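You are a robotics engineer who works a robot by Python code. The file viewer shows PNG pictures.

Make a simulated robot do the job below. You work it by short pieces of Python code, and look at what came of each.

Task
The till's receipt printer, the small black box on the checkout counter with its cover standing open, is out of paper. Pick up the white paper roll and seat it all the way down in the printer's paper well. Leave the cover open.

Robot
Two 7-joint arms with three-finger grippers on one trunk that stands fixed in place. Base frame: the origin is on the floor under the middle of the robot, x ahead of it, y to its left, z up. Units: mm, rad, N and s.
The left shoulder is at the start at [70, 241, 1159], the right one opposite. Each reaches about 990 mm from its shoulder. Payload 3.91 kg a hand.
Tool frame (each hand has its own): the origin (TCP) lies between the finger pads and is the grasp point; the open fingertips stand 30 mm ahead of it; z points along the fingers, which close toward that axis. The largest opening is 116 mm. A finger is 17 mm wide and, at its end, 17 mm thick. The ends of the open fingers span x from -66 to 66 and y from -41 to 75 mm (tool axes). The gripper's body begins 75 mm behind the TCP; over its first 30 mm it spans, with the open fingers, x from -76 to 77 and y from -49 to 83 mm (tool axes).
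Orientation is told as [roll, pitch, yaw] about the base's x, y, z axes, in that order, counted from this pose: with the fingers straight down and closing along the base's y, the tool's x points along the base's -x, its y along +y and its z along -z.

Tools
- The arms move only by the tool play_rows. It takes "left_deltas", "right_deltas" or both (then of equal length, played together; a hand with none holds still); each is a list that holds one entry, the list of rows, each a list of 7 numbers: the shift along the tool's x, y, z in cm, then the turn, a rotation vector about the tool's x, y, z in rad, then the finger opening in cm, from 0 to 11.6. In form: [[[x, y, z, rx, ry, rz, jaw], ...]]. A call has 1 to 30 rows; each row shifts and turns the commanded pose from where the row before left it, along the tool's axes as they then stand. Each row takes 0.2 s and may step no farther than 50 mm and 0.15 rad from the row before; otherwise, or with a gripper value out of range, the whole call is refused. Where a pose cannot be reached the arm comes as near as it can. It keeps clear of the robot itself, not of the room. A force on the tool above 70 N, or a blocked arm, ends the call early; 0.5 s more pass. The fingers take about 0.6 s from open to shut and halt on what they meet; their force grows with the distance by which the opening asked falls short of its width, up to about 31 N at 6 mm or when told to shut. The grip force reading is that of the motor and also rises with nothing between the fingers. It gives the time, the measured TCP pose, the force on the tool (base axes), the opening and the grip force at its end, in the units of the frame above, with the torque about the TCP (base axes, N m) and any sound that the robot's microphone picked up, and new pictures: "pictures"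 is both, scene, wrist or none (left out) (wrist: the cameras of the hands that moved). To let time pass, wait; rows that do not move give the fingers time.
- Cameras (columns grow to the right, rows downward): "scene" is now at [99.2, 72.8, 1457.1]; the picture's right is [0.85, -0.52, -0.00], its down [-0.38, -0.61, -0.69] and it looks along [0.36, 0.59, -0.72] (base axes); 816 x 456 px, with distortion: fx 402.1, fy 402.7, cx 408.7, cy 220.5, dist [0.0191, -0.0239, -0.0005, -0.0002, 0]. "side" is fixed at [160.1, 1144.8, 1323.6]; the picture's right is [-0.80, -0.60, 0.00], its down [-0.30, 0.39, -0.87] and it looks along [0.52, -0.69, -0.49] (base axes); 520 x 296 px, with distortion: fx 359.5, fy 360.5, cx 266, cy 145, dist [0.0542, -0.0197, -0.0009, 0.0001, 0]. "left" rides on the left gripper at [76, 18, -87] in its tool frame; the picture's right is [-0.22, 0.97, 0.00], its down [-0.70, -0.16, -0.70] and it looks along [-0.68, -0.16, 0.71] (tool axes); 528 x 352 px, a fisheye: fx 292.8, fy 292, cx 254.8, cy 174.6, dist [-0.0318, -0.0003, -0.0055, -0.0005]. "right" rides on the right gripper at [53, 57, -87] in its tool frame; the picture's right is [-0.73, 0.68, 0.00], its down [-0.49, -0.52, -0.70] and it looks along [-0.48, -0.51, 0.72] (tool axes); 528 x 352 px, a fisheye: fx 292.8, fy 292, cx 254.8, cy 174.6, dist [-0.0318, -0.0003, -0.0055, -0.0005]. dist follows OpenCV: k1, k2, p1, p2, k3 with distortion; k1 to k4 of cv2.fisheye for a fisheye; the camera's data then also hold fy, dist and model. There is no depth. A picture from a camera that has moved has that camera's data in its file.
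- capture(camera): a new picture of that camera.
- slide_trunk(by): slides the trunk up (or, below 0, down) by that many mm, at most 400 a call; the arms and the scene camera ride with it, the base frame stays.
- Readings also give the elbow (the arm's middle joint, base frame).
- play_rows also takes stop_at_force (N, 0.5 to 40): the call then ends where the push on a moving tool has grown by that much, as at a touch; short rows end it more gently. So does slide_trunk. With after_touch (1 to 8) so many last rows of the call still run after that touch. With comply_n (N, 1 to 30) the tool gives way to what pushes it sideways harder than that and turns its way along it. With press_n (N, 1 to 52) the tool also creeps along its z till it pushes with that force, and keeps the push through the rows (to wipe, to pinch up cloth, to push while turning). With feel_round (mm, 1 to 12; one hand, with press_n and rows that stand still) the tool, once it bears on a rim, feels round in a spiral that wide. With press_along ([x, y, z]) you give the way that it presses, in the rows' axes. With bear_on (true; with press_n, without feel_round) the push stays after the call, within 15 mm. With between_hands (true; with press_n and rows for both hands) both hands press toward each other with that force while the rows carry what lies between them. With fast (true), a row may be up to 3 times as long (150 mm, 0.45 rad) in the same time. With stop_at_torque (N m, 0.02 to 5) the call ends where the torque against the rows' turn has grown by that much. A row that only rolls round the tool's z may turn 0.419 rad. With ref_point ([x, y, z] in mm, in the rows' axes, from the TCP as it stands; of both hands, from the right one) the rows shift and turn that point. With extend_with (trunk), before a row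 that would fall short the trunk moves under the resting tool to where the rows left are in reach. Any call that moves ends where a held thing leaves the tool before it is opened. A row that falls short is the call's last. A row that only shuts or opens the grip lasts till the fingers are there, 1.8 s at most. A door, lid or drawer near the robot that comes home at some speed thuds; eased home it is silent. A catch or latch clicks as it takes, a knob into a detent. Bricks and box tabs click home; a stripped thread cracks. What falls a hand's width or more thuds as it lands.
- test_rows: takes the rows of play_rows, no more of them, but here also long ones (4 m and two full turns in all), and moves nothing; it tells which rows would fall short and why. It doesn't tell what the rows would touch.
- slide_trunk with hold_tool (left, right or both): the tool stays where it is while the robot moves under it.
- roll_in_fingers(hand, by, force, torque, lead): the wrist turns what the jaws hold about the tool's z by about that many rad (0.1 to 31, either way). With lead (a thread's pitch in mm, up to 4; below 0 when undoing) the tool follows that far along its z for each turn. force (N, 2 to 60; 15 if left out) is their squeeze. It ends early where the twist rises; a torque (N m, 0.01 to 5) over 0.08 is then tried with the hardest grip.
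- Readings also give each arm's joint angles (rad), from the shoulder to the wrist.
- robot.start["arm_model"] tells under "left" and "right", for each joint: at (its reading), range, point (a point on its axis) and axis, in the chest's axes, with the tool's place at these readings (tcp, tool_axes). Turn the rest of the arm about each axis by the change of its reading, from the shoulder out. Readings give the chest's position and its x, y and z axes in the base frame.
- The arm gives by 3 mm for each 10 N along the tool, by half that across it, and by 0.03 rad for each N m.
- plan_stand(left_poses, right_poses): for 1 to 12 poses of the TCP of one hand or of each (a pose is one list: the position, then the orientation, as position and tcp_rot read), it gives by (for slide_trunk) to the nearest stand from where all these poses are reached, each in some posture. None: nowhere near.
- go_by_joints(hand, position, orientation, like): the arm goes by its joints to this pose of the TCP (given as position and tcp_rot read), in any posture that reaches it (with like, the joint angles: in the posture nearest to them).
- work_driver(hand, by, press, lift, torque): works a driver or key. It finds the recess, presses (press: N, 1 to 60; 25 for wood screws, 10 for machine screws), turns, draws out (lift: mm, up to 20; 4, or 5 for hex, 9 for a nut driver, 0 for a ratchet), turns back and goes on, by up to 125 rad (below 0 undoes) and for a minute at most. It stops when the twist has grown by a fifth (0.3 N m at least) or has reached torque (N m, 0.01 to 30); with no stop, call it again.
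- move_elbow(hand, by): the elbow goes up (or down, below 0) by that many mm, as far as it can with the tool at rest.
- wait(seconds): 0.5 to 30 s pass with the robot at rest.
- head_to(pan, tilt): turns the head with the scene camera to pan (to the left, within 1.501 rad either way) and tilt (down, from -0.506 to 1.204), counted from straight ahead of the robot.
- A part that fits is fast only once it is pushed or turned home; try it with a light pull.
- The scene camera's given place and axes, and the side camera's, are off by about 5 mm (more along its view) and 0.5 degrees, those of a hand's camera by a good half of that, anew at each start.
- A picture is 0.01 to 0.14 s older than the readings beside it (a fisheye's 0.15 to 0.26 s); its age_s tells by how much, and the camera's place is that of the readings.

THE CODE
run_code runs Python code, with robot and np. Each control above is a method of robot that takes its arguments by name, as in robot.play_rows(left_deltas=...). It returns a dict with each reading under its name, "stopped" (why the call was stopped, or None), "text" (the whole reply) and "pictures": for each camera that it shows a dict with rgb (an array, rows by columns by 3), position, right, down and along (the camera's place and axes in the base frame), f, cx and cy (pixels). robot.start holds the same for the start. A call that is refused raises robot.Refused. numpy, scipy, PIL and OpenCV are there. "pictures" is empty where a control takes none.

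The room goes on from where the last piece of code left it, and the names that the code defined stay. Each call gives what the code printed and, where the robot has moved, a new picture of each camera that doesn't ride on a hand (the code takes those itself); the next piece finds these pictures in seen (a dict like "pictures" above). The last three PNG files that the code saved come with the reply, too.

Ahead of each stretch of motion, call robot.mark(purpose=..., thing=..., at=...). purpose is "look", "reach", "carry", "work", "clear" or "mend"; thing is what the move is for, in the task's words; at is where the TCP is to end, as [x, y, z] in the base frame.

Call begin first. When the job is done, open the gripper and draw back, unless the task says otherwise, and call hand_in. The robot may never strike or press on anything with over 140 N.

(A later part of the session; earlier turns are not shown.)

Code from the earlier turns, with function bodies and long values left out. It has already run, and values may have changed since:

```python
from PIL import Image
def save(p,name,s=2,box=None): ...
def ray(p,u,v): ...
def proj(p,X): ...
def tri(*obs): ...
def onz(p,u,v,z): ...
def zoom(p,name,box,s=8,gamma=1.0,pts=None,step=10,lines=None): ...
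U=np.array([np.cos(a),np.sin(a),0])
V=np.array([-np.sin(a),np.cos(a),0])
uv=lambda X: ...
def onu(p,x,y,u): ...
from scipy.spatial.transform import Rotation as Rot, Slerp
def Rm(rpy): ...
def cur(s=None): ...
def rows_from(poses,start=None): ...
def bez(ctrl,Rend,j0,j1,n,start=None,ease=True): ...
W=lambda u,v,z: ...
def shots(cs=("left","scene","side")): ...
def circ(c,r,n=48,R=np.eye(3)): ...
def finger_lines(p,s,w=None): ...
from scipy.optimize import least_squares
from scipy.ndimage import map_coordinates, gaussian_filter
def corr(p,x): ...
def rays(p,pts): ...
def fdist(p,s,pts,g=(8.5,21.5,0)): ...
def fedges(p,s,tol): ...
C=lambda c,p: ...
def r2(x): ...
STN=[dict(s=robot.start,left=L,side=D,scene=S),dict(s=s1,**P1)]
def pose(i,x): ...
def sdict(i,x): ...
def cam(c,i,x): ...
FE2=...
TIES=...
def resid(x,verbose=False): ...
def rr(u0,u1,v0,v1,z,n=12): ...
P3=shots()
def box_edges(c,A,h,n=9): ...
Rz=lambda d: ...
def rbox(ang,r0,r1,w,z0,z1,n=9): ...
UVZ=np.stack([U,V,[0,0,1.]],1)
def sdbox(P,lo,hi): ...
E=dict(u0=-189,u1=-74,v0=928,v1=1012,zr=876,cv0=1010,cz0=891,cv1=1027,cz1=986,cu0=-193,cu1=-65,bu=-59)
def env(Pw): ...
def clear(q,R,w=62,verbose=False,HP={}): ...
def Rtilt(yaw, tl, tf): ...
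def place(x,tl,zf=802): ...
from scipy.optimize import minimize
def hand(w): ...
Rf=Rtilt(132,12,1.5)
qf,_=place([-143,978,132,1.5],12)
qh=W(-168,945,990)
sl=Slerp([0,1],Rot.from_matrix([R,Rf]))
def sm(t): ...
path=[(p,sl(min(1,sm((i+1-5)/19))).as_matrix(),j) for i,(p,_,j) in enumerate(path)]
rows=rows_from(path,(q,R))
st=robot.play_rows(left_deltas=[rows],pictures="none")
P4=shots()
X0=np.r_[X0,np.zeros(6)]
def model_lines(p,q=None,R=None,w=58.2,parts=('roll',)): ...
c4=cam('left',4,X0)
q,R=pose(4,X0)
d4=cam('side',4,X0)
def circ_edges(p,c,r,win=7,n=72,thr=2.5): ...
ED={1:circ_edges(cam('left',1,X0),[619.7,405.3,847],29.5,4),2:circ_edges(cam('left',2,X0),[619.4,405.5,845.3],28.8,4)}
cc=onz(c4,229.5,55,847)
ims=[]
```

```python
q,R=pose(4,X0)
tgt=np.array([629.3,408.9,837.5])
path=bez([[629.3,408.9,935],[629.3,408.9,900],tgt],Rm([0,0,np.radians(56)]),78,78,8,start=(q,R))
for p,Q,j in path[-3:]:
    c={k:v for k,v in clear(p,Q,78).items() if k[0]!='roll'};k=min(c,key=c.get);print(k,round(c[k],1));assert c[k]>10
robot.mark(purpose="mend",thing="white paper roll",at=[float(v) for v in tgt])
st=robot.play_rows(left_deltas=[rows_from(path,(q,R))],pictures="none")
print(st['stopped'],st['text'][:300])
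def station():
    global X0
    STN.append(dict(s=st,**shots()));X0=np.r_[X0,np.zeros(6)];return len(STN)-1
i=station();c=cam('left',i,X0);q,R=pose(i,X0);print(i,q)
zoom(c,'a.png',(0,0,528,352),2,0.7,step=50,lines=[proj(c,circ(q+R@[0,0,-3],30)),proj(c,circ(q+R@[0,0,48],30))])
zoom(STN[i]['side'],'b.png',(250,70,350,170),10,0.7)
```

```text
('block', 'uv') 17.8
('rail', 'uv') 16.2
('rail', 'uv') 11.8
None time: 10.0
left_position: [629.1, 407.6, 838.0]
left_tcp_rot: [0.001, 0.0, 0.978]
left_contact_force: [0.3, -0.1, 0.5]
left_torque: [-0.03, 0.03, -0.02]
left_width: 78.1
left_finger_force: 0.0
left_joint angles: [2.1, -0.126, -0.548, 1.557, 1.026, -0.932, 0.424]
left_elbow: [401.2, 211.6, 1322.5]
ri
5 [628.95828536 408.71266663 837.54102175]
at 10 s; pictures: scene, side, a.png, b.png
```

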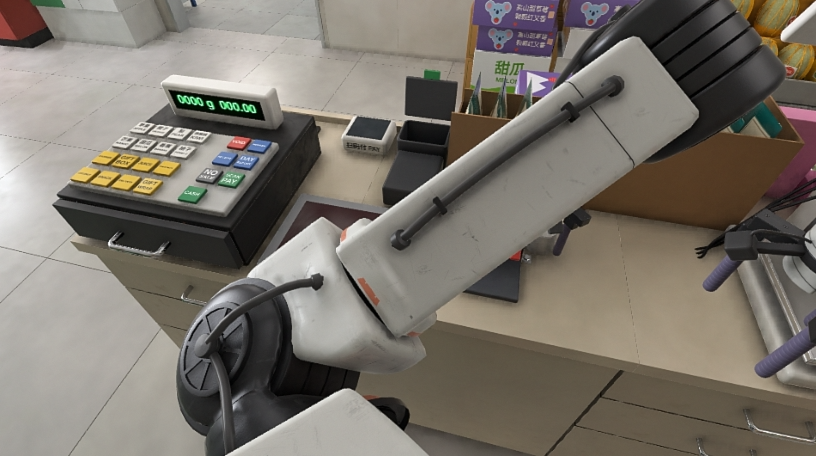

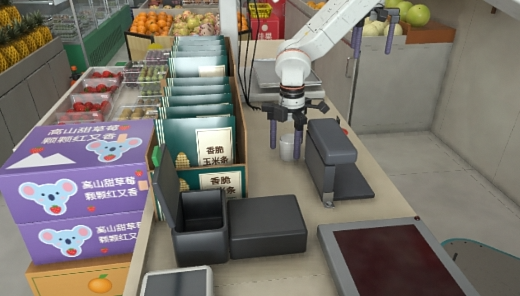

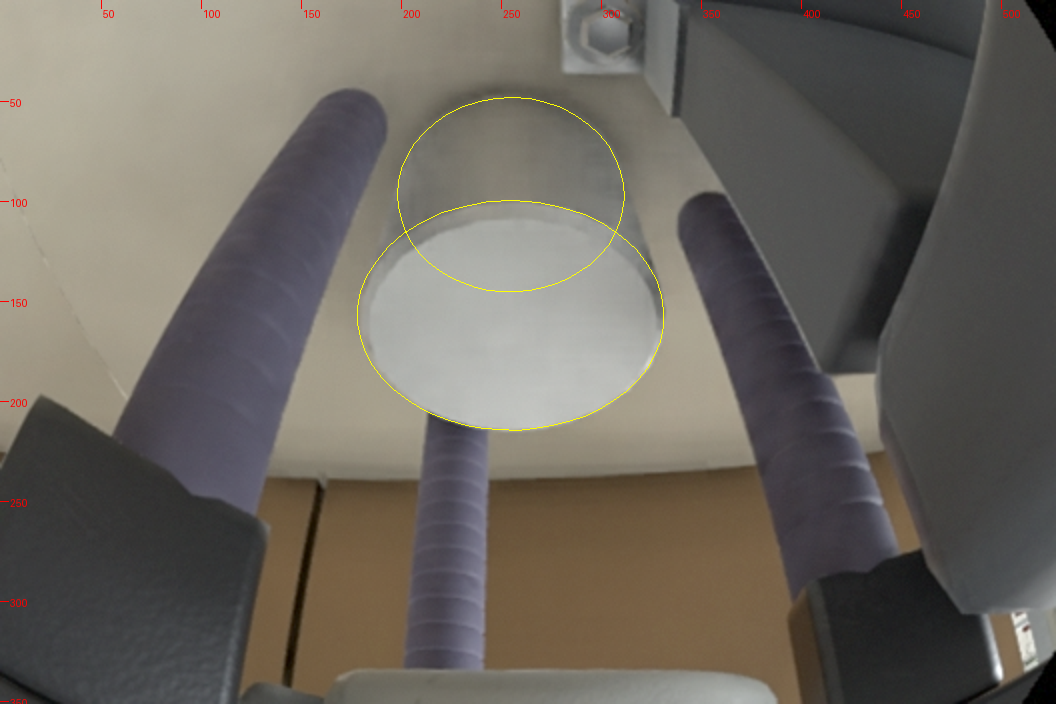

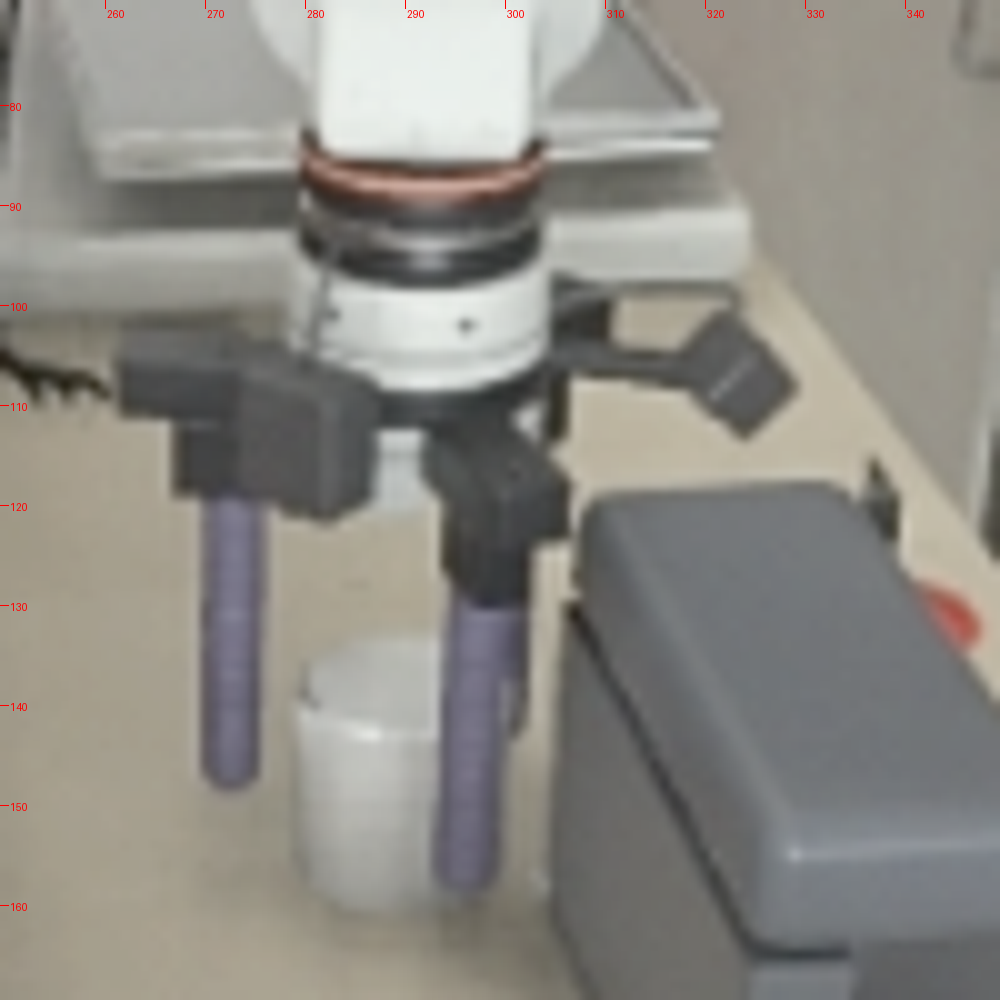

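```python
robot.mark(purpose="mend",thing="white paper roll",at=[629,408.7,837.5])
st=robot.play_rows(left_deltas=[[[0,0,0,0,0,0,0.0]]],pictures="none")
print(st['stopped'],st['text'][:300])
i=station();c=cam('left',i,X0);q,R=pose(i,X0);print(i,q)
zoom(c,'a.png',(0,0,528,352),2,0.7,step=50,lines=[proj(c,circ(q+R@[0,0,-3],30)),proj(c,circ(q+R@[0,0,48],30))])
_hand=hand
def hand(w):
    m=_hand(w);m['roll']=[circ([0,0,z],30) for z in (-4,10,22,36,49)];return m
clear.__defaults__[-1].clear()
def place(x,tl,zf=801):
    R=Rtilt(x[2],tl,x[3]);t=np.arccos(min(1,-R[2,2]));return W(x[0],x[1],zf+49*np.cos(t)+29*np.sin(t)),R
def best(tl,zf=801,w=63):
    def cost(x):
        v=np.array(list(clear(*place(x,tl,zf),w).values()));return np.log(np.exp(-2*v).sum())/2
    x0=np.array([-140,978,132,2])
    f=minimize(cost,x0,method='Nelder-Mead',options=dict(maxfev=220,initial_simplex=x0+np.vstack([np.zeros(4),np.diag([3,1,3,1])])))
    print(tl,zf,f.x.round(1));clear(*place(f.x,tl,zf),w,verbose=True);return f.x
for tl in (10,12,14):best(tl)
```

```text
None time: 11.0
left_position: [629.3, 408.4, 838.3]
left_tcp_rot: [-0.004, 0.003, 0.982]
left_contact_force: [0.1, 0.0, 0.8]
left_mean force: [-0.08, 0.15, 0.83]
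left_torque: [0.05, 0.04, -0.04]
left_width: 58.4
left_finger_force: 31.2
left_joint angles: [2.107, -0.124, -0.545, 1.564, 1.028, -0.922, 0.4
6 [628.91031547 408.04775779 838.37254366]
10 801 [-144.   977.5  129.4    3. ]
[(('finger', 'left'), 0.5), (('finger', 'front'), 0.5), (('block', 'cover'), 0.6), (('cam', 'carton'), 0.7), (('finger', 'back'), 1.0), (('roll', 'back'), 2.0), (('finger', 'cover'), 2.4), (('rail', 'cover'), 5.4), (('body', 'cover'), 12.9)]
12 801 [-141.6  978.1  132.2    2.8]
[(('finger', 'front'), 1.0), (('block', 'cover'), 1.3), (('cam', 'carton'), 1.3), (('finger', 'left'), 1.3), (('roll', 'back'), 1.7), (('finger', 'back'), 2.0), (('finger', 'cover'), 3.0), (('rail', 'cover'), 4.7), (('body', 'cover'), 11.9)]
14 801 [-138.7  978.3  134.     2.4]
[(('finger', 'front'), 1.2), (('block', 'cover'), 1.6), (('roll', 'back'), 1.7), (('finger', 'left'), 2.0), (('cam', 'carton'), 2.0), (('rail', 'cover'), 2.3), (('finger', 'back'), 2.9), (('finger', 'cover'), 3.9), (('body', 'cover'), 11.0)]
at 11 s; pictures: scene, side, a.png
```

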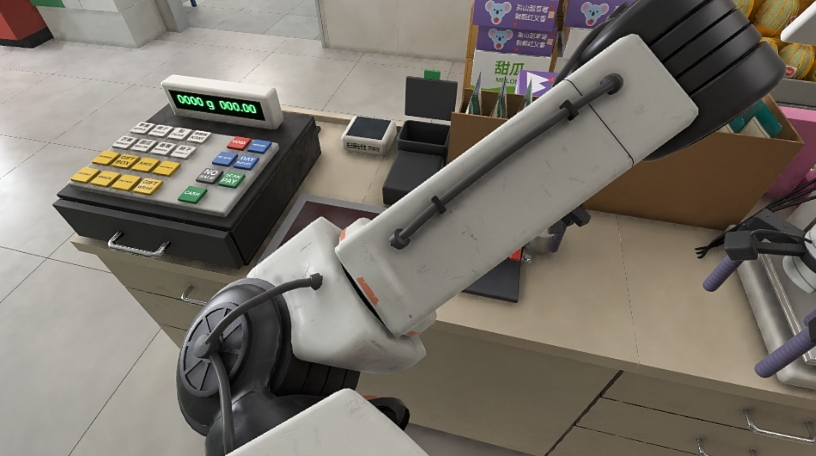

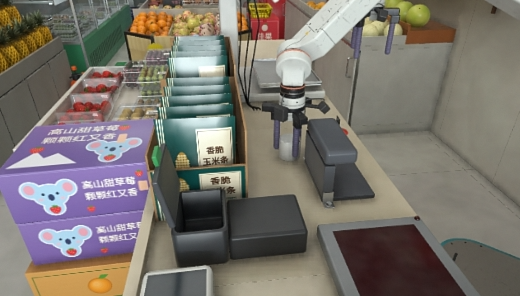

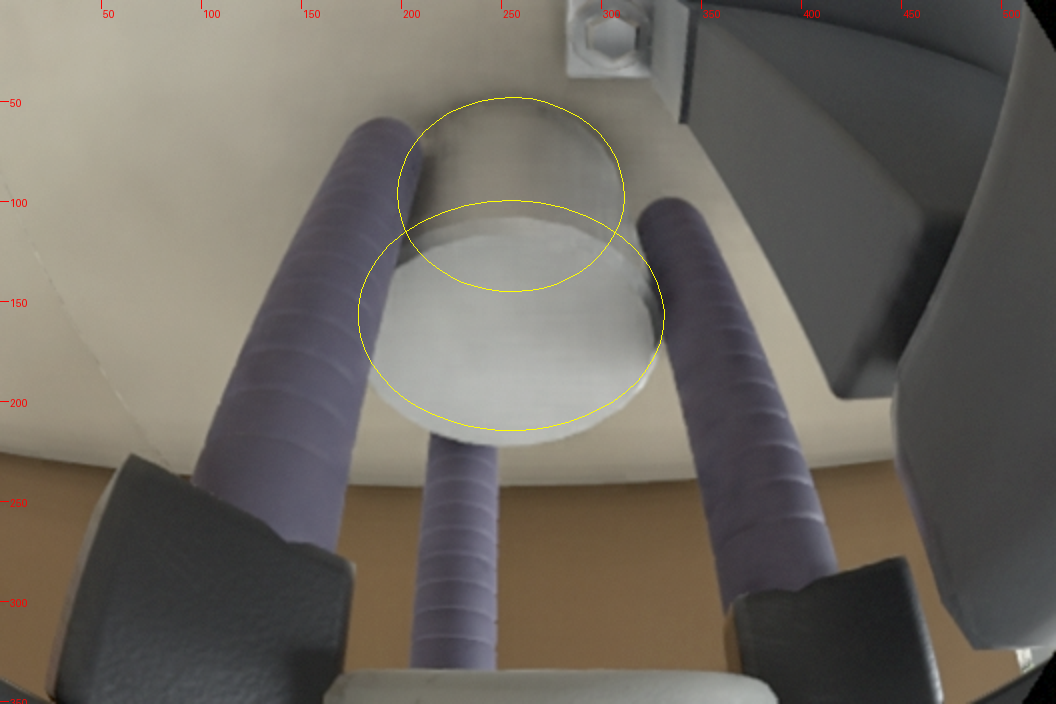

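```python
def roll_in_hand(i,z0=-7):
    c=cam('left',i,X0);q,R=pose(i,X0)
    pts=circ_edges(c,q+R@[0,0,z0],28.8,4) if abs(R[2,2])>.999 else None
    d=rays(c,pts)@R;o=R.T@(c['position']-q)
    def res(x):
        X=o+d*((x[0]-o[2])/d[:,2])[:,None];return np.hypot(X[:,0],X[:,1])-x[1]
    f=least_squares(res,[z0,29],loss='cauchy',f_scale=.3);return f.x.round(2)
print(roll_in_hand(3,9),roll_in_hand(6))
Rf=Rtilt(133,13,2.5);qf,_=place([-140,978,133,2.5],13)
q,R=pose(6,X0)
robot.mark(purpose="carry",thing="white paper roll",at=[float(v) for v in qf.round(1)])
st=robot.play_rows(left_deltas=[rows_from([(q+W(0,v,z),R,0) for v,z in ((0.2,7),(0.8,19),(1.5,32))],(q,R))],pictures="none")
print(st['stopped'],st['text'][:300])
i=station();c=cam('left',i,X0);q,R=pose(i,X0);print(i,q,roll_in_hand(i))
zoom(c,'a.png',(0,0,528,352),2,0.7,step=50,lines=[proj(c,circ(q+R@[0,0,-7],28.8)),proj(c,circ(q+R@[0,0,48],28.8))])
```

```text
[ 9.31 29.42] [-7.87 29.58]
None time: 12.1
left_position: [631.1, 409.7, 869.4]
left_tcp_rot: [-0.004, 0.002, 0.979]
left_contact_force: [-0.2, 0.1, -1.4]
left_torque: [0.0, 0.03, -0.01]
left_width: 58.4
left_finger_force: 31.1
left_joint angles: [2.159, -0.131, -0.555, 1.571, 1.005, -0.972, 0.452]
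left_elbow: [391.8, 209.3, 1340.
7 [630.86367889 409.94780913 869.56043488] [-7.95 29.62]
at 12 s; pictures: scene, side, a.png
```

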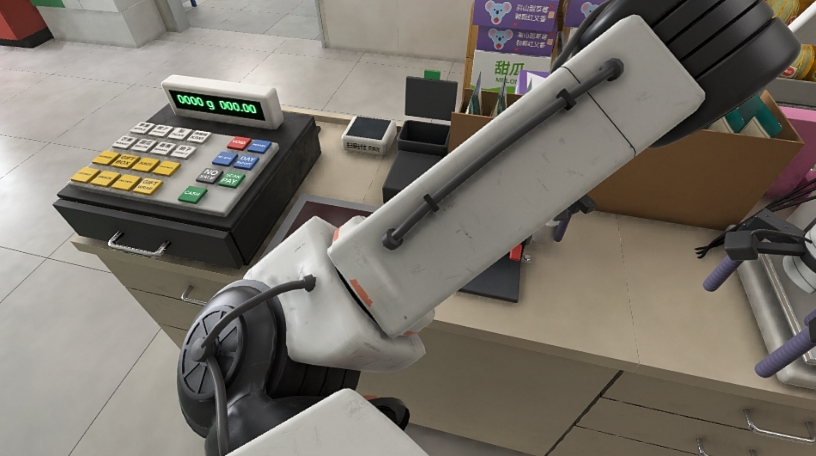

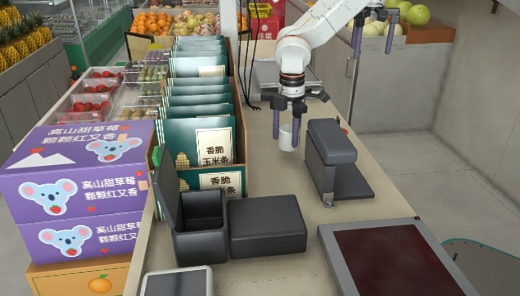

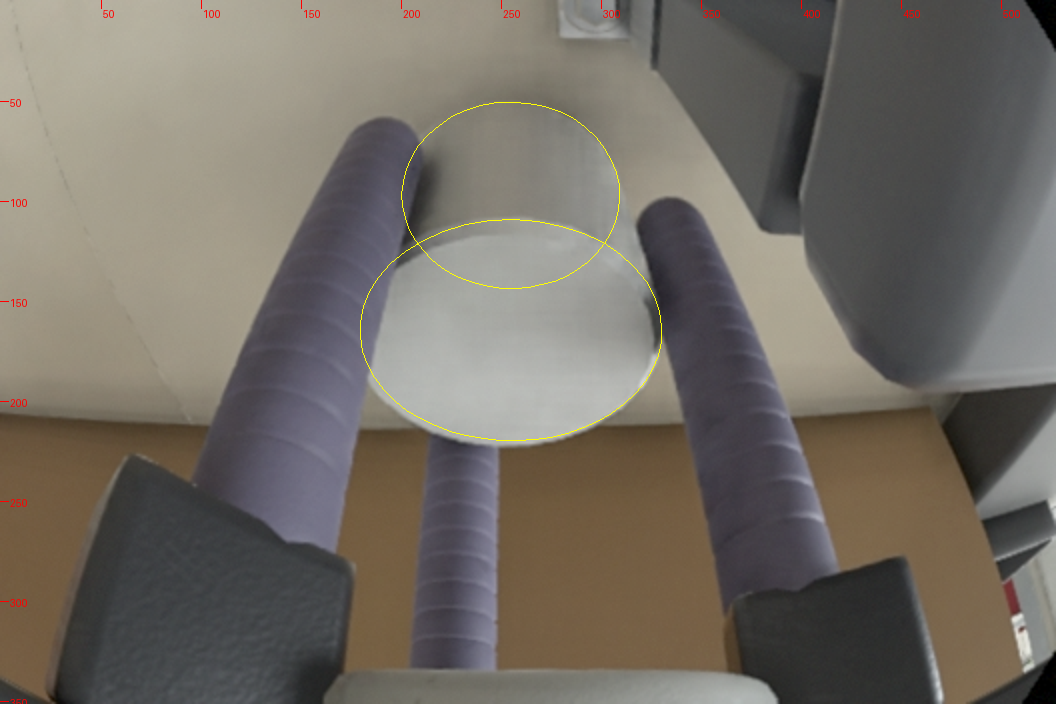

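```python
def hand(w):
    m=_hand(w);m['roll']=[circ([0,0,z],29.8) for z in (-8,6,20,34,48)];return m
clear.__defaults__[-1].clear()
q,R=pose(7,X0)
qh=W(-166,950,968)
path=bez([W(170,745,985),W(130,775,990),W(-150,745,990),W(-180,810,990),qh],Rf,0,0,24,start=(q,R))
sl=Slerp([0,1],Rot.from_matrix([R,Rf]))
path=[(p,sl(min(1,sm((i+1-2)/21))).as_matrix(),j) for i,(p,_,j) in enumerate(path)]
rows=rows_from(path,(q,R))
cl=[round(min(clear(p,Q,58).values())) for p,Q,j in path];print(cl);assert min(cl)>12
st=robot.play_rows(left_deltas=[rows],pictures="none")
print(st['stopped'],st['text'][:330])
i=station();c=cam('left',i,X0);q,R=pose(i,X0);print(i,uv(q),np.degrees(Rot.from_matrix(R@Rf.T).as_rotvec()))
zoom(c,'a.png',(0,0,528,352),3,0.5,step=50,lines=model_lines(c,q,R))
d=cam('side',i,X0)
zoom(d,'b.png',(130,60,290,250),6,0.7,lines=model_lines(d,q,R))
```

```text
[23, 24, 25, 26, 24, 23, 26, 30, 34, 34, 30, 27, 43, 48, 49, 49, 47, 51, 57, 49, 45, 42, 40, 33]
None time: 18.1
left_position: [542.4, 797.5, 969.4]
left_tcp_rot: [-0.056, 0.217, 2.309]
left_contact_force: [0.1, -0.1, -1.3]
left_torque: [0.04, 0.02, 0.01]
left_width: 58.4
left_finger_force: 30.7
left_joint angles: [2.124, 0.658, -0.864, 0.836, 1.162, -1.531, 1.571]
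left_elbow: [316.7, 486.5, 1285.5]
right_position: [590.7, 56.2
8 [-165.6  951.2  969.2] [ 0.268202    0.30243584 -0.06285569]
at 18 s; pictures: scene, side, a.png, b.png
```

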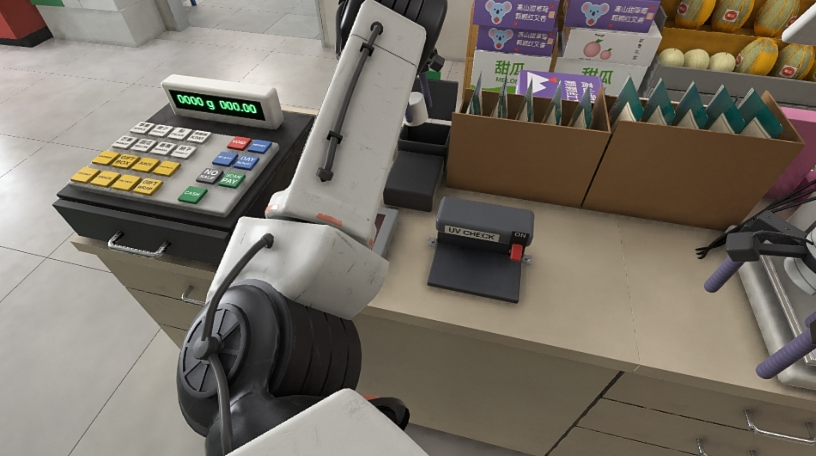

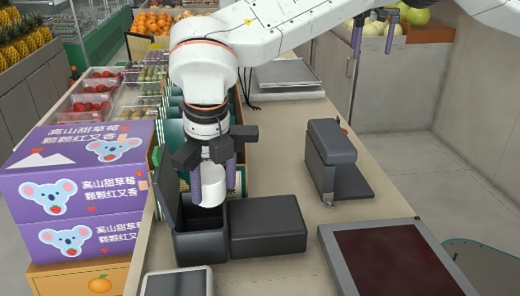

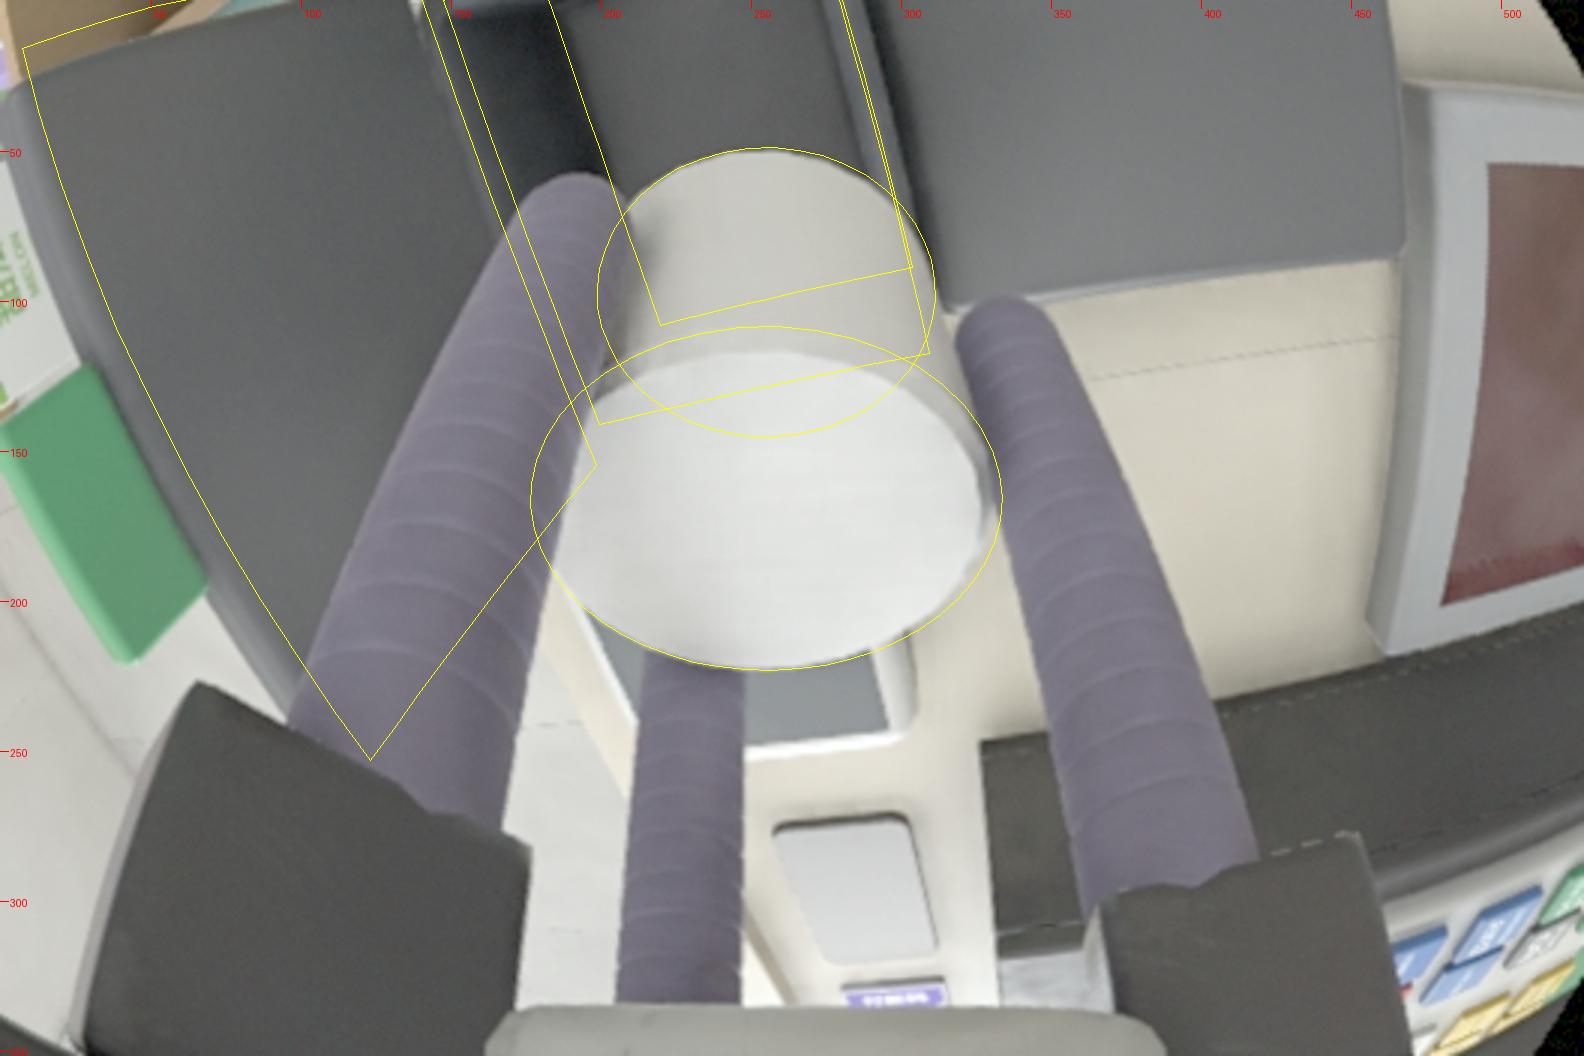

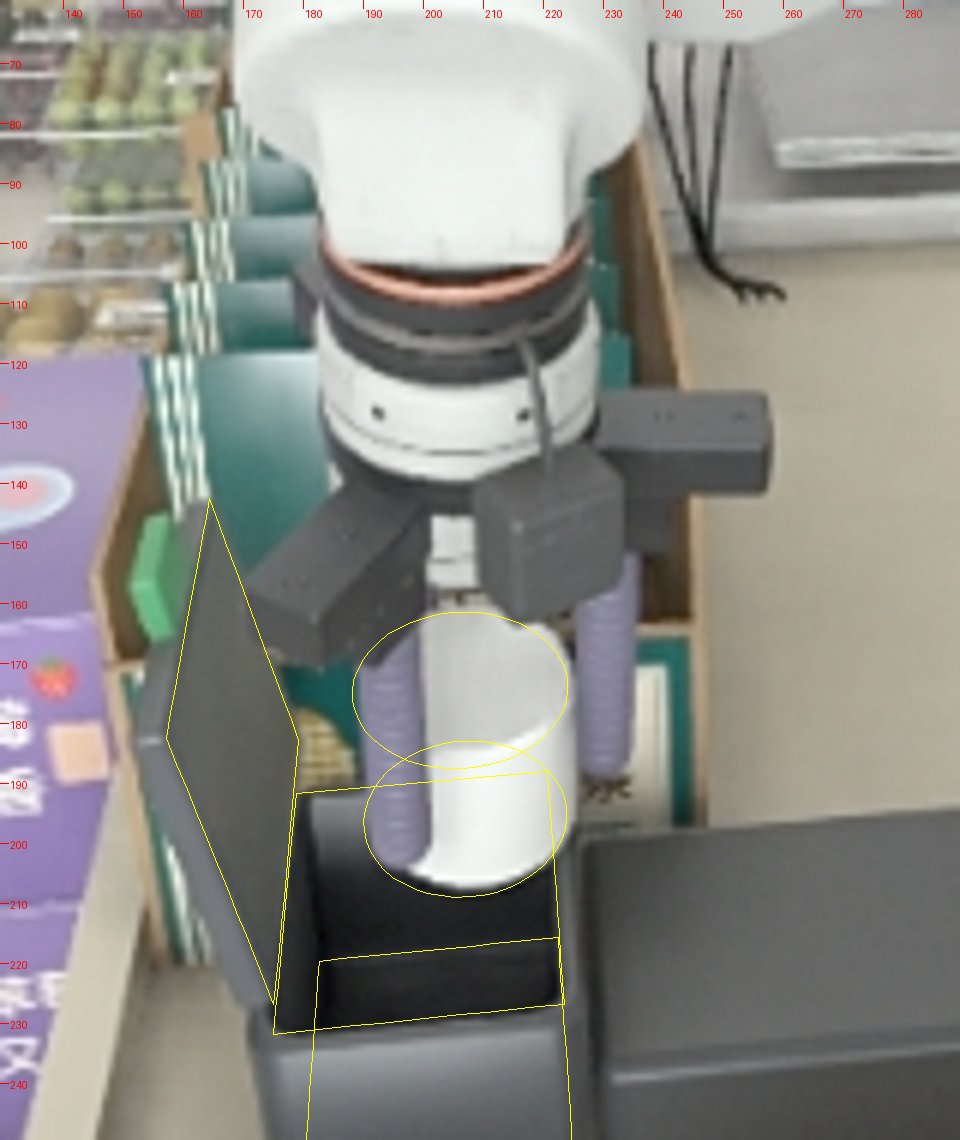

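```python
def avg(c,n=5):
    ps=[robot.capture(camera=c)['pictures'][c] for _ in range(n)];p=dict(ps[0]);p['rgb']=np.mean([x['rgb'] for x in ps],0).round().astype(np.uint8);return p
STN[8]['left']=avg('left');STN[8]['side']=avg('side');STN[8]['scene']=avg('scene')
zoom(STN[8]['left'],'a.png',(120,0,330,120),7,0.55)
zoom(STN[8]['scene'],'b.png',(380,50,480,170),9,0.7,lines=finger_lines(cam('scene',8,X0),sdict(8,X0)))
zoom(STN[8]['side'],'c.png',(290,180,460,296),8,0.8)
```

```text
at 18 s; pictures: a.png, b.png, c.png
```

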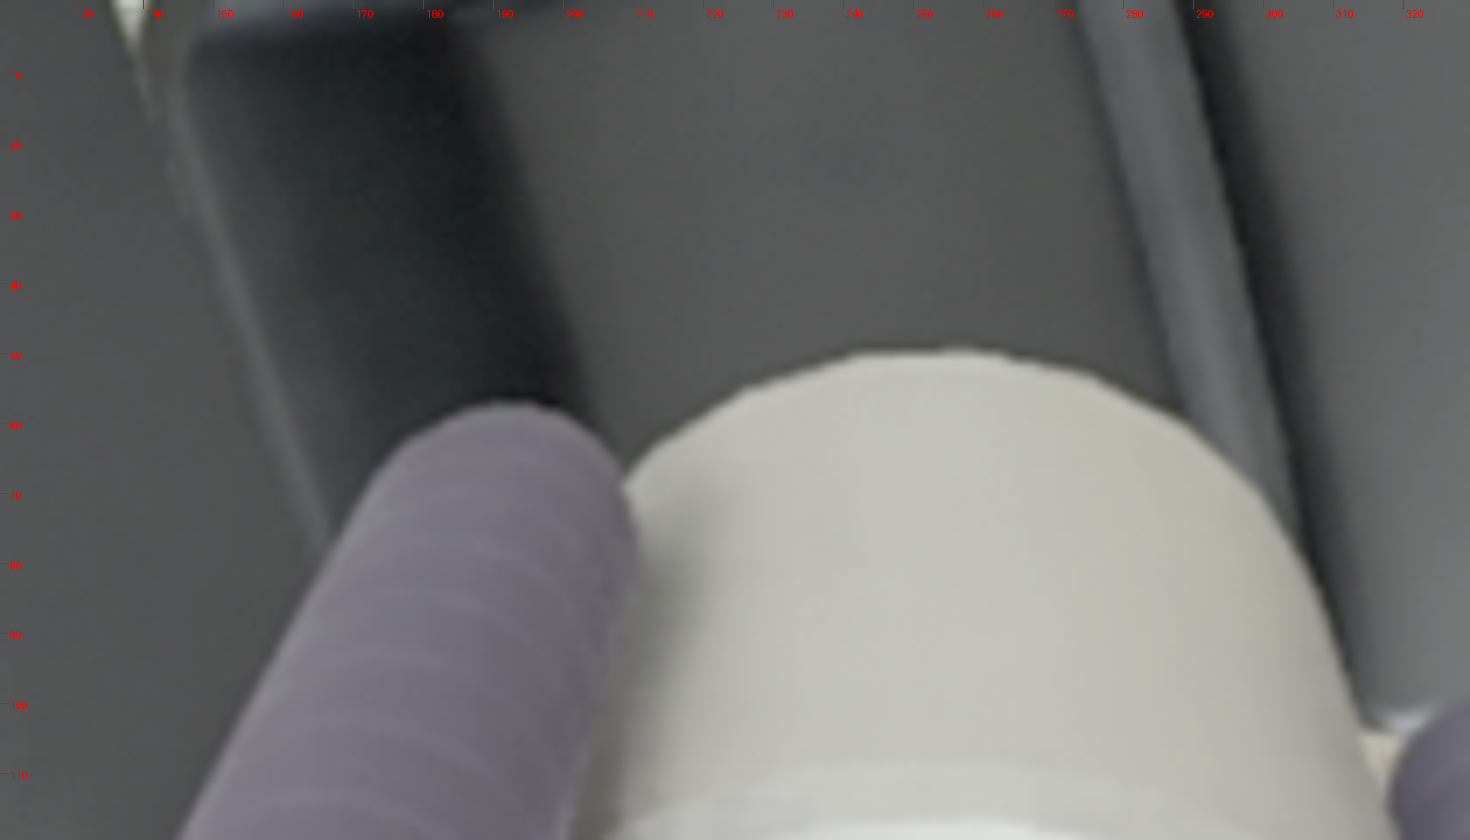

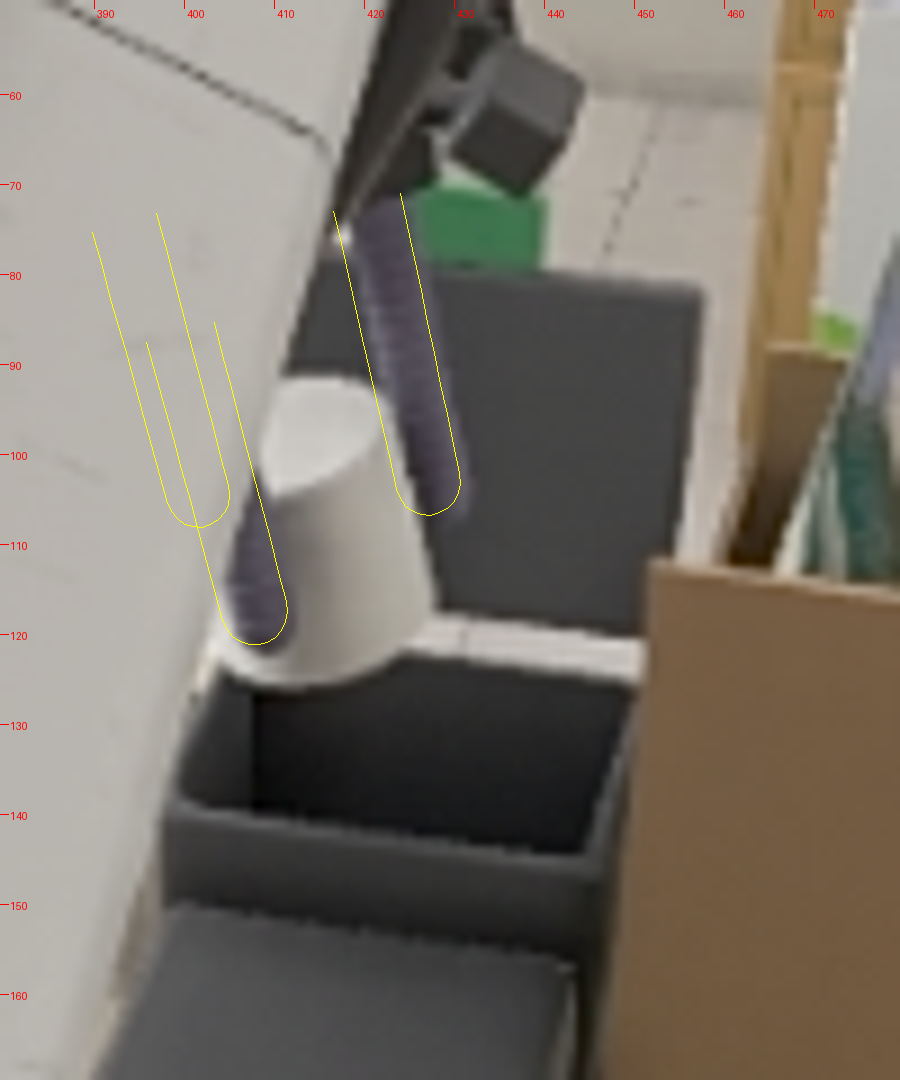

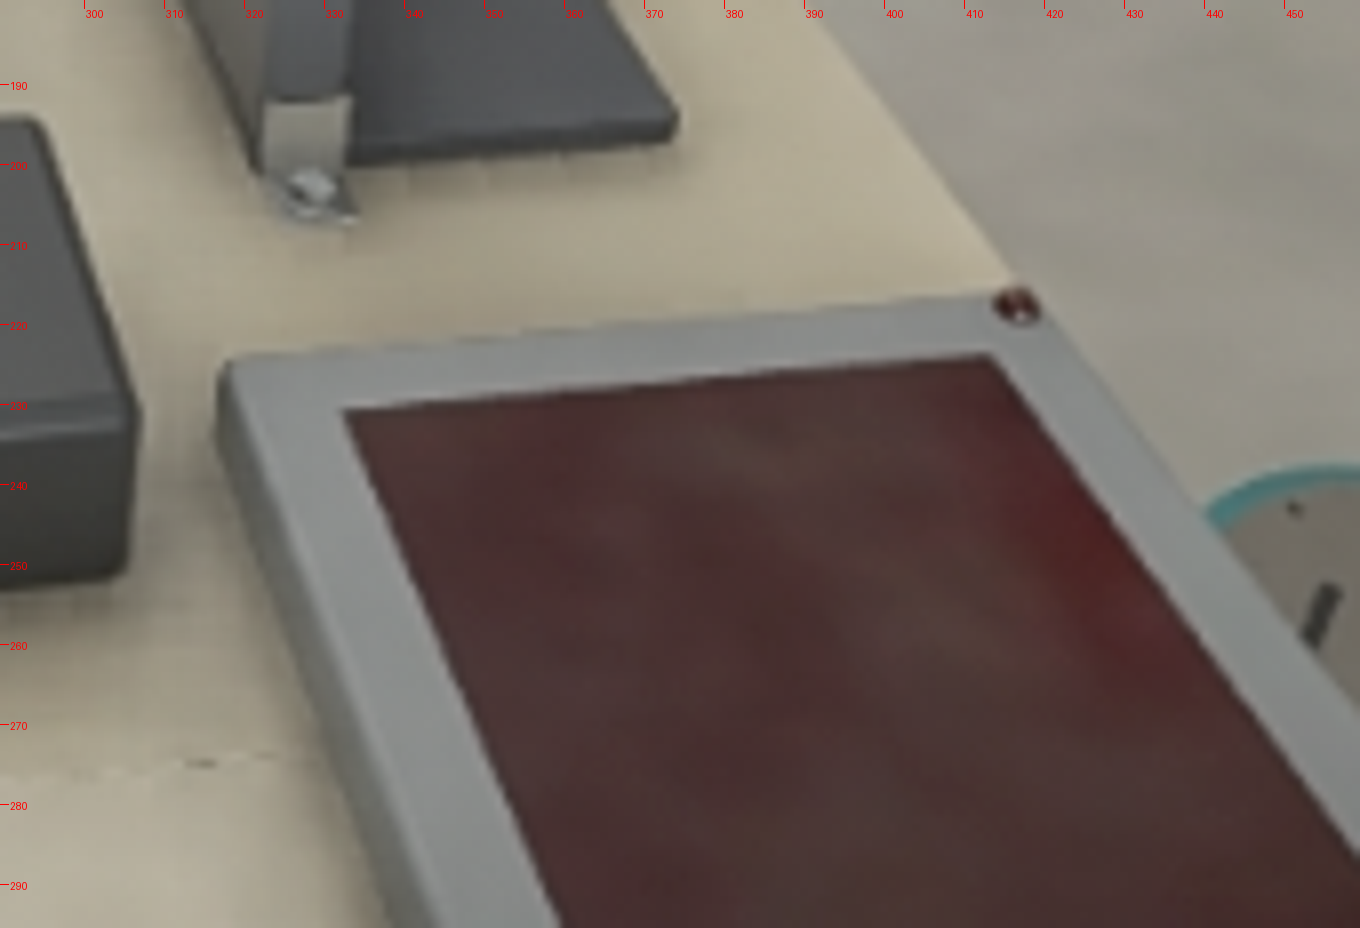

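```python
for c_,i_,tol in (('side',8,5),('side',4,6),('side',7,6),('scene',8,5),('left',8,1.5),('left',4,1.5)):
    pts=fedges(cam(c_,i_,X0),sdict(i_,X0),tol);print(c_,i_,len(pts));FE2.append((c_,i_,pts))
TIES[1]=[('scene',0,542.5,229),('side',0,292.3,138.5),('left',1,254.3,63.5)]
TIES+=[[('left',8,495.3,54),('side',0,332.3,230.7),('scene',0,384.5,214.3)],
       [('left',8,5,29),('scene',1,457,83),('side',0,165,143)]]
TIES[3].append(('left',4,452.5,122.6))
names=['u0','u1','v0','v1','zr','zf','cv0','cz0','cv1','cz1','yaw']
y0=np.array([-189,-74,928,1012,876,801,1010,891,1027,986,0.])
LN=[('u','v0','zr',[('left',8,274,.5),('left',8,280,27),('left',8,287.5,56),('side',0,221.5,197.4),('side',0,222.7,222.4),('scene',8,410,140.3),('scene',8,440,144)]),
    ('u','v1','zr',[('left',8,147,18),('left',8,157,47.5),('left',8,167,74),('side',0,174.6,227),('side',0,179.6,193)]),
    ('u','v1','zf',[('left',8,186,5),('left',8,204,55),('side',0,182.5,225)]),
    ('v','u0','zr',[('side',0,185,231.2),('side',0,215,228.6),('scene',8,399.3,137)]),
    ('v','u1','zr',[('side',0,185,191.8),('side',0,215,189.2),('scene',8,444.5,143),('scene',8,448,132)]),
    ('v','u1','zf',[('side',0,186,219.7),('side',0,219,216.9),('left',8,193,1)]),
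    ('z','u1','v1',[('left',8,152,5),('left',8,175,3)]),
    ('z','u0','v1',[('scene',8,407,135)]),
    ('u','cv0','cz0',[('left',8,137,5),('left',8,146.5,31),('left',8,164,78),('scene',1,410,115.7),('scene',1,445,119.8),('left',0,495,128.5),('left',0,478,144.5),('side',0,178.7,192),('side',0,175.5,220)]),
    ('u','cv1','cz1',[('left',8,8,42),('left',8,33,116),('left',8,75,193),('side',0,157,183),('side',0,165,143),('scene',1,415,78.5),('scene',1,450,82.3)])]
def resid2(z,verbose=False):
    x=z[:len(X0)];m=dict(zip(names,y0+z[len(X0):]));r=[];Q=Rz(m['yaw']);c0=W(-132,970,0)
    for ax,a_,b_,obs in LN:
        P_={'u':W(0,m[a_],m[b_]),'v':W(m[a_],0,m[b_]),'z':W(m[a_],m[b_],0)}[ax];P_=c0+Q@(P_-c0);t=Q@{'u':U,'v':V,'z':np.array([0,0,1.])}[ax];rr_=[]
        for c_,i_,u,v in obs:
            o,d=ray(cam(c_,i_,x),u,v);n=np.cross(d,t);n/=np.linalg.norm(n);e=(P_-o)@n;rr_.append(round(e,1));r.append(e/(0.7 if (c_,i_)==('left',8) else 1.5))
        if verbose:print(ax,a_,b_,np.array(rr_))
    return np.r_[resid(x,verbose),r]
fit=least_squares(resid2,np.r_[X0,np.zeros(11)],loss='soft_l1',max_nfev=15)
_=resid2(fit.x,True);X1=fit.x[:len(X0)];M=dict(zip(names,(y0+fit.x[len(X0):]).round(1)));print(M);print(X1[:21].round(2),X1[-6:].round(2),uv(pose(8,X1)[0]))
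```

```text
side 8 137
side 4 118
side 7 101
scene 8 49
left 8 593
left 4 816
u v0 zr [-0.3  0.6  0.6 -1.  -0.6 -3.  -1.9]
u v1 zr [ 1.   1.1  0.7  0.6 -1.8]
u v1 zf [-2.6 -4.1  0.6]
v u0 zr [-0.1  0.4 -0.3]
v u1 zr [0.9 0.6 0.5 0.2]
v u1 zf [-4.5 -3.9  1.2]
z u1 v1 [-0.  -0.7]
z u0 v1 [0.1]
u cv0 cz0 [ 0.6  0.  -0.5  0.   0.8 -0.1 -0.9 -0.2 -0. ]
u cv1 cz1 [-0.1  0.7  0.  -0.2 -0.3 -1.1 -1. ]
left 0 0.1 0.45
left 1 -0.29 0.27
side 0 -0.51 1.42
side 1 -1.05 0.71
scene 0 -0.11 1.42
scene 1 -1.41 0.42
side 8 -0.3 1.65
side 4 -0.79 0.76
side 7 -1.48 1.17
scene 8 0.58 1.71
left 8 -0.02 0.49
left 4 -0.23 0.18
[433.8 535.2 794.6] [-59.7 686.4 794.6] [0.7 0.5 0.2]
[621.1 406.1 844.8] [164.7 723.5 844.8] [0.2 0.1 0.2]
[ 563.3  669.8 1000.5] [ -60.   873.1 1000.5] [0.3 0.4 0. ]
[563.5 668.3 791.9] [-58.9 872.2 791.9] [0.2 0.3 0.5 0.6]
[791.1 439.9 792.2] [263.5 866.  792.2] [0.5 0.1 0.2]
[361.5 443.8 798.5] [-48.3 570.4 798.5] [0.4 0.3]
[562.4 862.2 893.6] [-194.4 1010.9  893.6] [0.4 0.  0.6]
[374.7 635.7 819.5] [-172.1  717.6  819.5] [0.5 1.  0.8]
[664.4 785.8 987.6] [ -67.9 1026.7  987.6] [0.3 0.2 0.1]
{'u0': np.float64(-191.4), 'u1': np.float64(-76.2), 'v0': np.float64(930.4), 'v1': np.float64(1013.9), 'zr': np.float64(877.4), 'zf': np.float64(797.1), 'cv0': np.float64(1011.5), 'cz0': np.float64(891.8), 'cv1': np.float64(1027.6), 'cz1': np.float64(988.0), 'yaw': np.float64(-0.8)}
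[-0.01 -0.57  0.11 -1.09 -1.09  0.83  2.07 -4.15  0.44 -3.13  1.31 -1.86 -0.22  4.81 -7.38 -0.24 -2.5  -1.65 -0.31  0.06  0.27] [ 0.67 -2.2  -0.7  -0.12  0.08 -0.18] [-163.6  950.1  968.5]
at 18 s; pictures: none, as the robot has not moved
```

```python
X0=X1.copy()
E.update({k:float(M[k]) for k in ('u0','u1','v0','v1','zr','cv0','cz0','cv1','cz1')});E.update(cu0=-196,cu1=-67,bu=-59.5,v1=1013.4)
_env=env;Qy=Rz(M['yaw']);c0=W(-132,970,0)
def env(Pw):return _env(c0+(Pw-c0)@Qy)
for tl in (8,10,12):best(tl,802,62.5)
xb=best(11.5,802,62.5);qf,Rf=place(xb,11.5,802);print(qf,uv(qf))
for h in (0,15,30,45,60,75,90,110):
    def cost(x):
        v=np.array(list(clear(qf+W(x[0],x[1],h),Rf,58.4).values()));return np.log(np.exp(-1*v).sum())
    x0=np.array([-h*.2,0]);f=minimize(cost,x0,method='Nelder-Mead',options=dict(maxfev=60,initial_simplex=x0+np.array([[0,0],[2,0],[0,1]])))
    print(h,f.x.round(1),uv(qf+W(*f.x,h)),end=' ');clear(qf+W(*f.x,h),Rf,58.4,True)
```

```text
8 802 [-148.3  979.9  129.     2.9]
[(('finger', 'left'), -0.2), (('block', 'cover'), 0.2), (('cam', 'carton'), 0.5), (('finger', 'front'), 0.5), (('finger', 'back'), 0.6), (('roll', 'back'), 1.5), (('finger', 'cover'), 2.3), (('rail', 'cover'), 4.4), (('body', 'cover'), 11.6)]
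10 802 [-145.5  980.2  131.1    2.3]
[(('finger', 'left'), 0.5), (('block', 'cover'), 0.7), (('finger', 'front'), 0.8), (('cam', 'carton'), 0.9), (('roll', 'back'), 1.6), (('finger', 'back'), 1.7), (('finger', 'cover'), 2.5), (('rail', 'cover'), 3.0), (('body', 'cover'), 10.3)]
12 802 [-143.4  980.3  132.5    2.4]
[(('finger', 'front'), 0.9), (('block', 'cover'), 1.2), (('finger', 'left'), 1.3), (('roll', 'back'), 1.3), (('rail', 'cover'), 1.9), (('finger', 'back'), 2.2), (('cam', 'carton'), 2.4), (('finger', 'cover'), 3.1), (('body', 'cover'), 10.3)]
11.5 802 [-143.8  980.3  132.3    2.3]
[(('finger', 'front'), 0.9), (('block', 'cover'), 1.1), (('finger', 'left'), 1.3), (('roll', 'back'), 1.4), (('rail', 'cover'), 1.8), (('cam', 'carton'), 1.8), (('finger', 'back'), 2.1), (('finger', 'cover'), 3.0), (('body', 'cover'), 10.2)]
[577.52408529 805.09927006 855.87321297] [-143.8  980.3  855.9]
0 [-0.9 -1.4] [-144.8  978.9  855.9] [(('finger', 'front'), 1.5), (('finger', 'left'), 2.0), (('block', 'cover'), 2.2), (('cam', 'carton'), 2.7), (('roll', 'back'), 2.9), (('rail', 'cover'), 3.2), (('finger', 'back'), 4.7), (('finger', 'cover'), 5.5), (('body', 'cover'), 11.6)]
15 [-2.1 -1.3] [-146.   979.1  870.9] [(('finger', 'front'), 2.3), (('roll', 'back'), 2.7), (('finger', 'left'), 3.6), (('cam', 'carton'), 3.9), (('finger', 'back'), 4.6), (('block', 'cover'), 4.7), (('finger', 'cover'), 4.8), (('rail', 'cover'), 5.5), (('roll', 'cover'), 11.1)]
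30 [-3.5 -1.6] [-147.4  978.7  885.9] [(('finger', 'front'), 2.6), (('roll', 'back'), 3.1), (('roll', 'cover'), 4.1), (('finger', 'cover'), 4.6), (('finger', 'back'), 5.0), (('finger', 'left'), 5.2), (('cam', 'carton'), 5.3), (('block', 'cover'), 7.9), (('rail', 'cover'), 8.4)]
45 [-1.  -2.1] [-144.8  978.2  900.9] [(('finger', 'front'), 2.8), (('roll', 'back'), 3.5), (('roll', 'cover'), 4.1), (('finger', 'cover'), 4.4), (('finger', 'back'), 5.4), (('block', 'cover'), 10.2), (('cam', 'carton'), 10.5), (('finger', 'left'), 10.5), (('rail', 'cover'), 14.1)]
60 [ 0. -9.] [-143.8  971.3  915.9] [(('finger', 'front'), 7.6), (('roll', 'back'), 10.4), (('roll', 'cover'), 10.5), (('finger', 'cover'), 10.6), (('roll', 'front'), 13.0), (('finger', 'back'), 15.4), (('finger', 'left'), 16.1), (('cam', 'carton'), 16.2), (('block', 'cover'), 19.5)]
75 [ -5.7 -11. ] [-149.5  969.3  930.9] [(('roll', 'front'), 12.0), (('roll', 'cover'), 12.3), (('finger', 'cover'), 14.4), (('roll', 'back'), 14.5), (('cam', 'carton'), 21.9), (('roll', 'left'), 22.2), (('finger', 'front'), 22.3), (('finger', 'left'), 22.8), (('block', 'cover'), 24.6)]
90 [ -8.5 -19. ] [-152.4  961.3  945.9] [(('roll', 'front'), 18.7), (('roll', 'cover'), 19.8), (('finger', 'cover'), 24.8), (('roll', 'left'), 24.9), (('cam', 'carton'), 25.1), (('roll', 'back'), 30.2), (('finger', 'left'), 35.4), (('block', 'cover'), 35.6), (('finger', 'front'), 37.3)]
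110 [-14.4 -35.8] [-158.3  944.5  965.9] [(('roll', 'front'), 35.8), (('roll', 'left'), 38.1), (('cam', 'carton'), 39.1), (('roll', 'cover'), 39.8), (('finger', 'cover'), 44.8), (('finger', 'carton'), 53.1), (('finger', 'left'), 54.1), (('roll', 'back'), 56.3), (('rail', 'carton'), 57.4)]
at 18 s; pictures: none, as the robot has not moved
```

```python
q,R=pose(8,X0)
robot.mark(purpose="carry",thing="white paper roll",at=[float(v) for v in qf.round(1)])
path=bez([W(-152,971,950),W(-147,978,930),W(-146,978.2,905)],Rf,0,0,8,start=(q,R))
print([round(min(clear(p,Q,58.4).values()),1) for p,Q,j in path])
st=robot.play_rows(left_deltas=[rows_from(path,(q,R))],pictures="none")
print(st['stopped'],st['text'][:330])
def shots(cs=("left","scene","side")):return {c:avg(c,3) for c in cs}
def look():
    i=station();c=cam('left',i,X0);q,R=pose(i,X0);print(i,uv(q),np.degrees(Rot.from_matrix(R@Rf.T).as_rotvec())@UVZ)
    zoom(c,'a.png',(0,0,528,352),3,0.5,step=50,lines=model_lines(c,q,R))
    d=cam('side',i,X0)
    zoom(d,'b.png',(140,130,270,270),8,0.6,lines=finger_lines(d,sdict(i,X0)));return i
i=look()
```

```text
[np.float64(30.5), np.float64(24.0), np.float64(16.4), np.float64(9.2), np.float64(6.3), np.float64(4.5), np.float64(3.1), np.float64(3.6)]
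None time: 20.4
left_position: [574.8, 806.4, 905.4]
left_tcp_rot: [-0.059, 0.204, 2.302]
left_contact_force: [0.0, 0.2, -1.0]
left_torque: [0.0, 0.04, -0.04]
left_width: 58.4
left_finger_force: 30.6
left_joint angles: [1.883, 0.74, -0.712, 0.59, 1.18, -1.531, 1.646]
left_elbow: [324.9, 507.4, 1215.7]
right_position: [590.6, 56.1, 10
9 [-147.8  979.4  905.7] [ 0.21528779 -0.39270923  0.18442765]
at 20 s; pictures: scene, side, a.png, b.png
```

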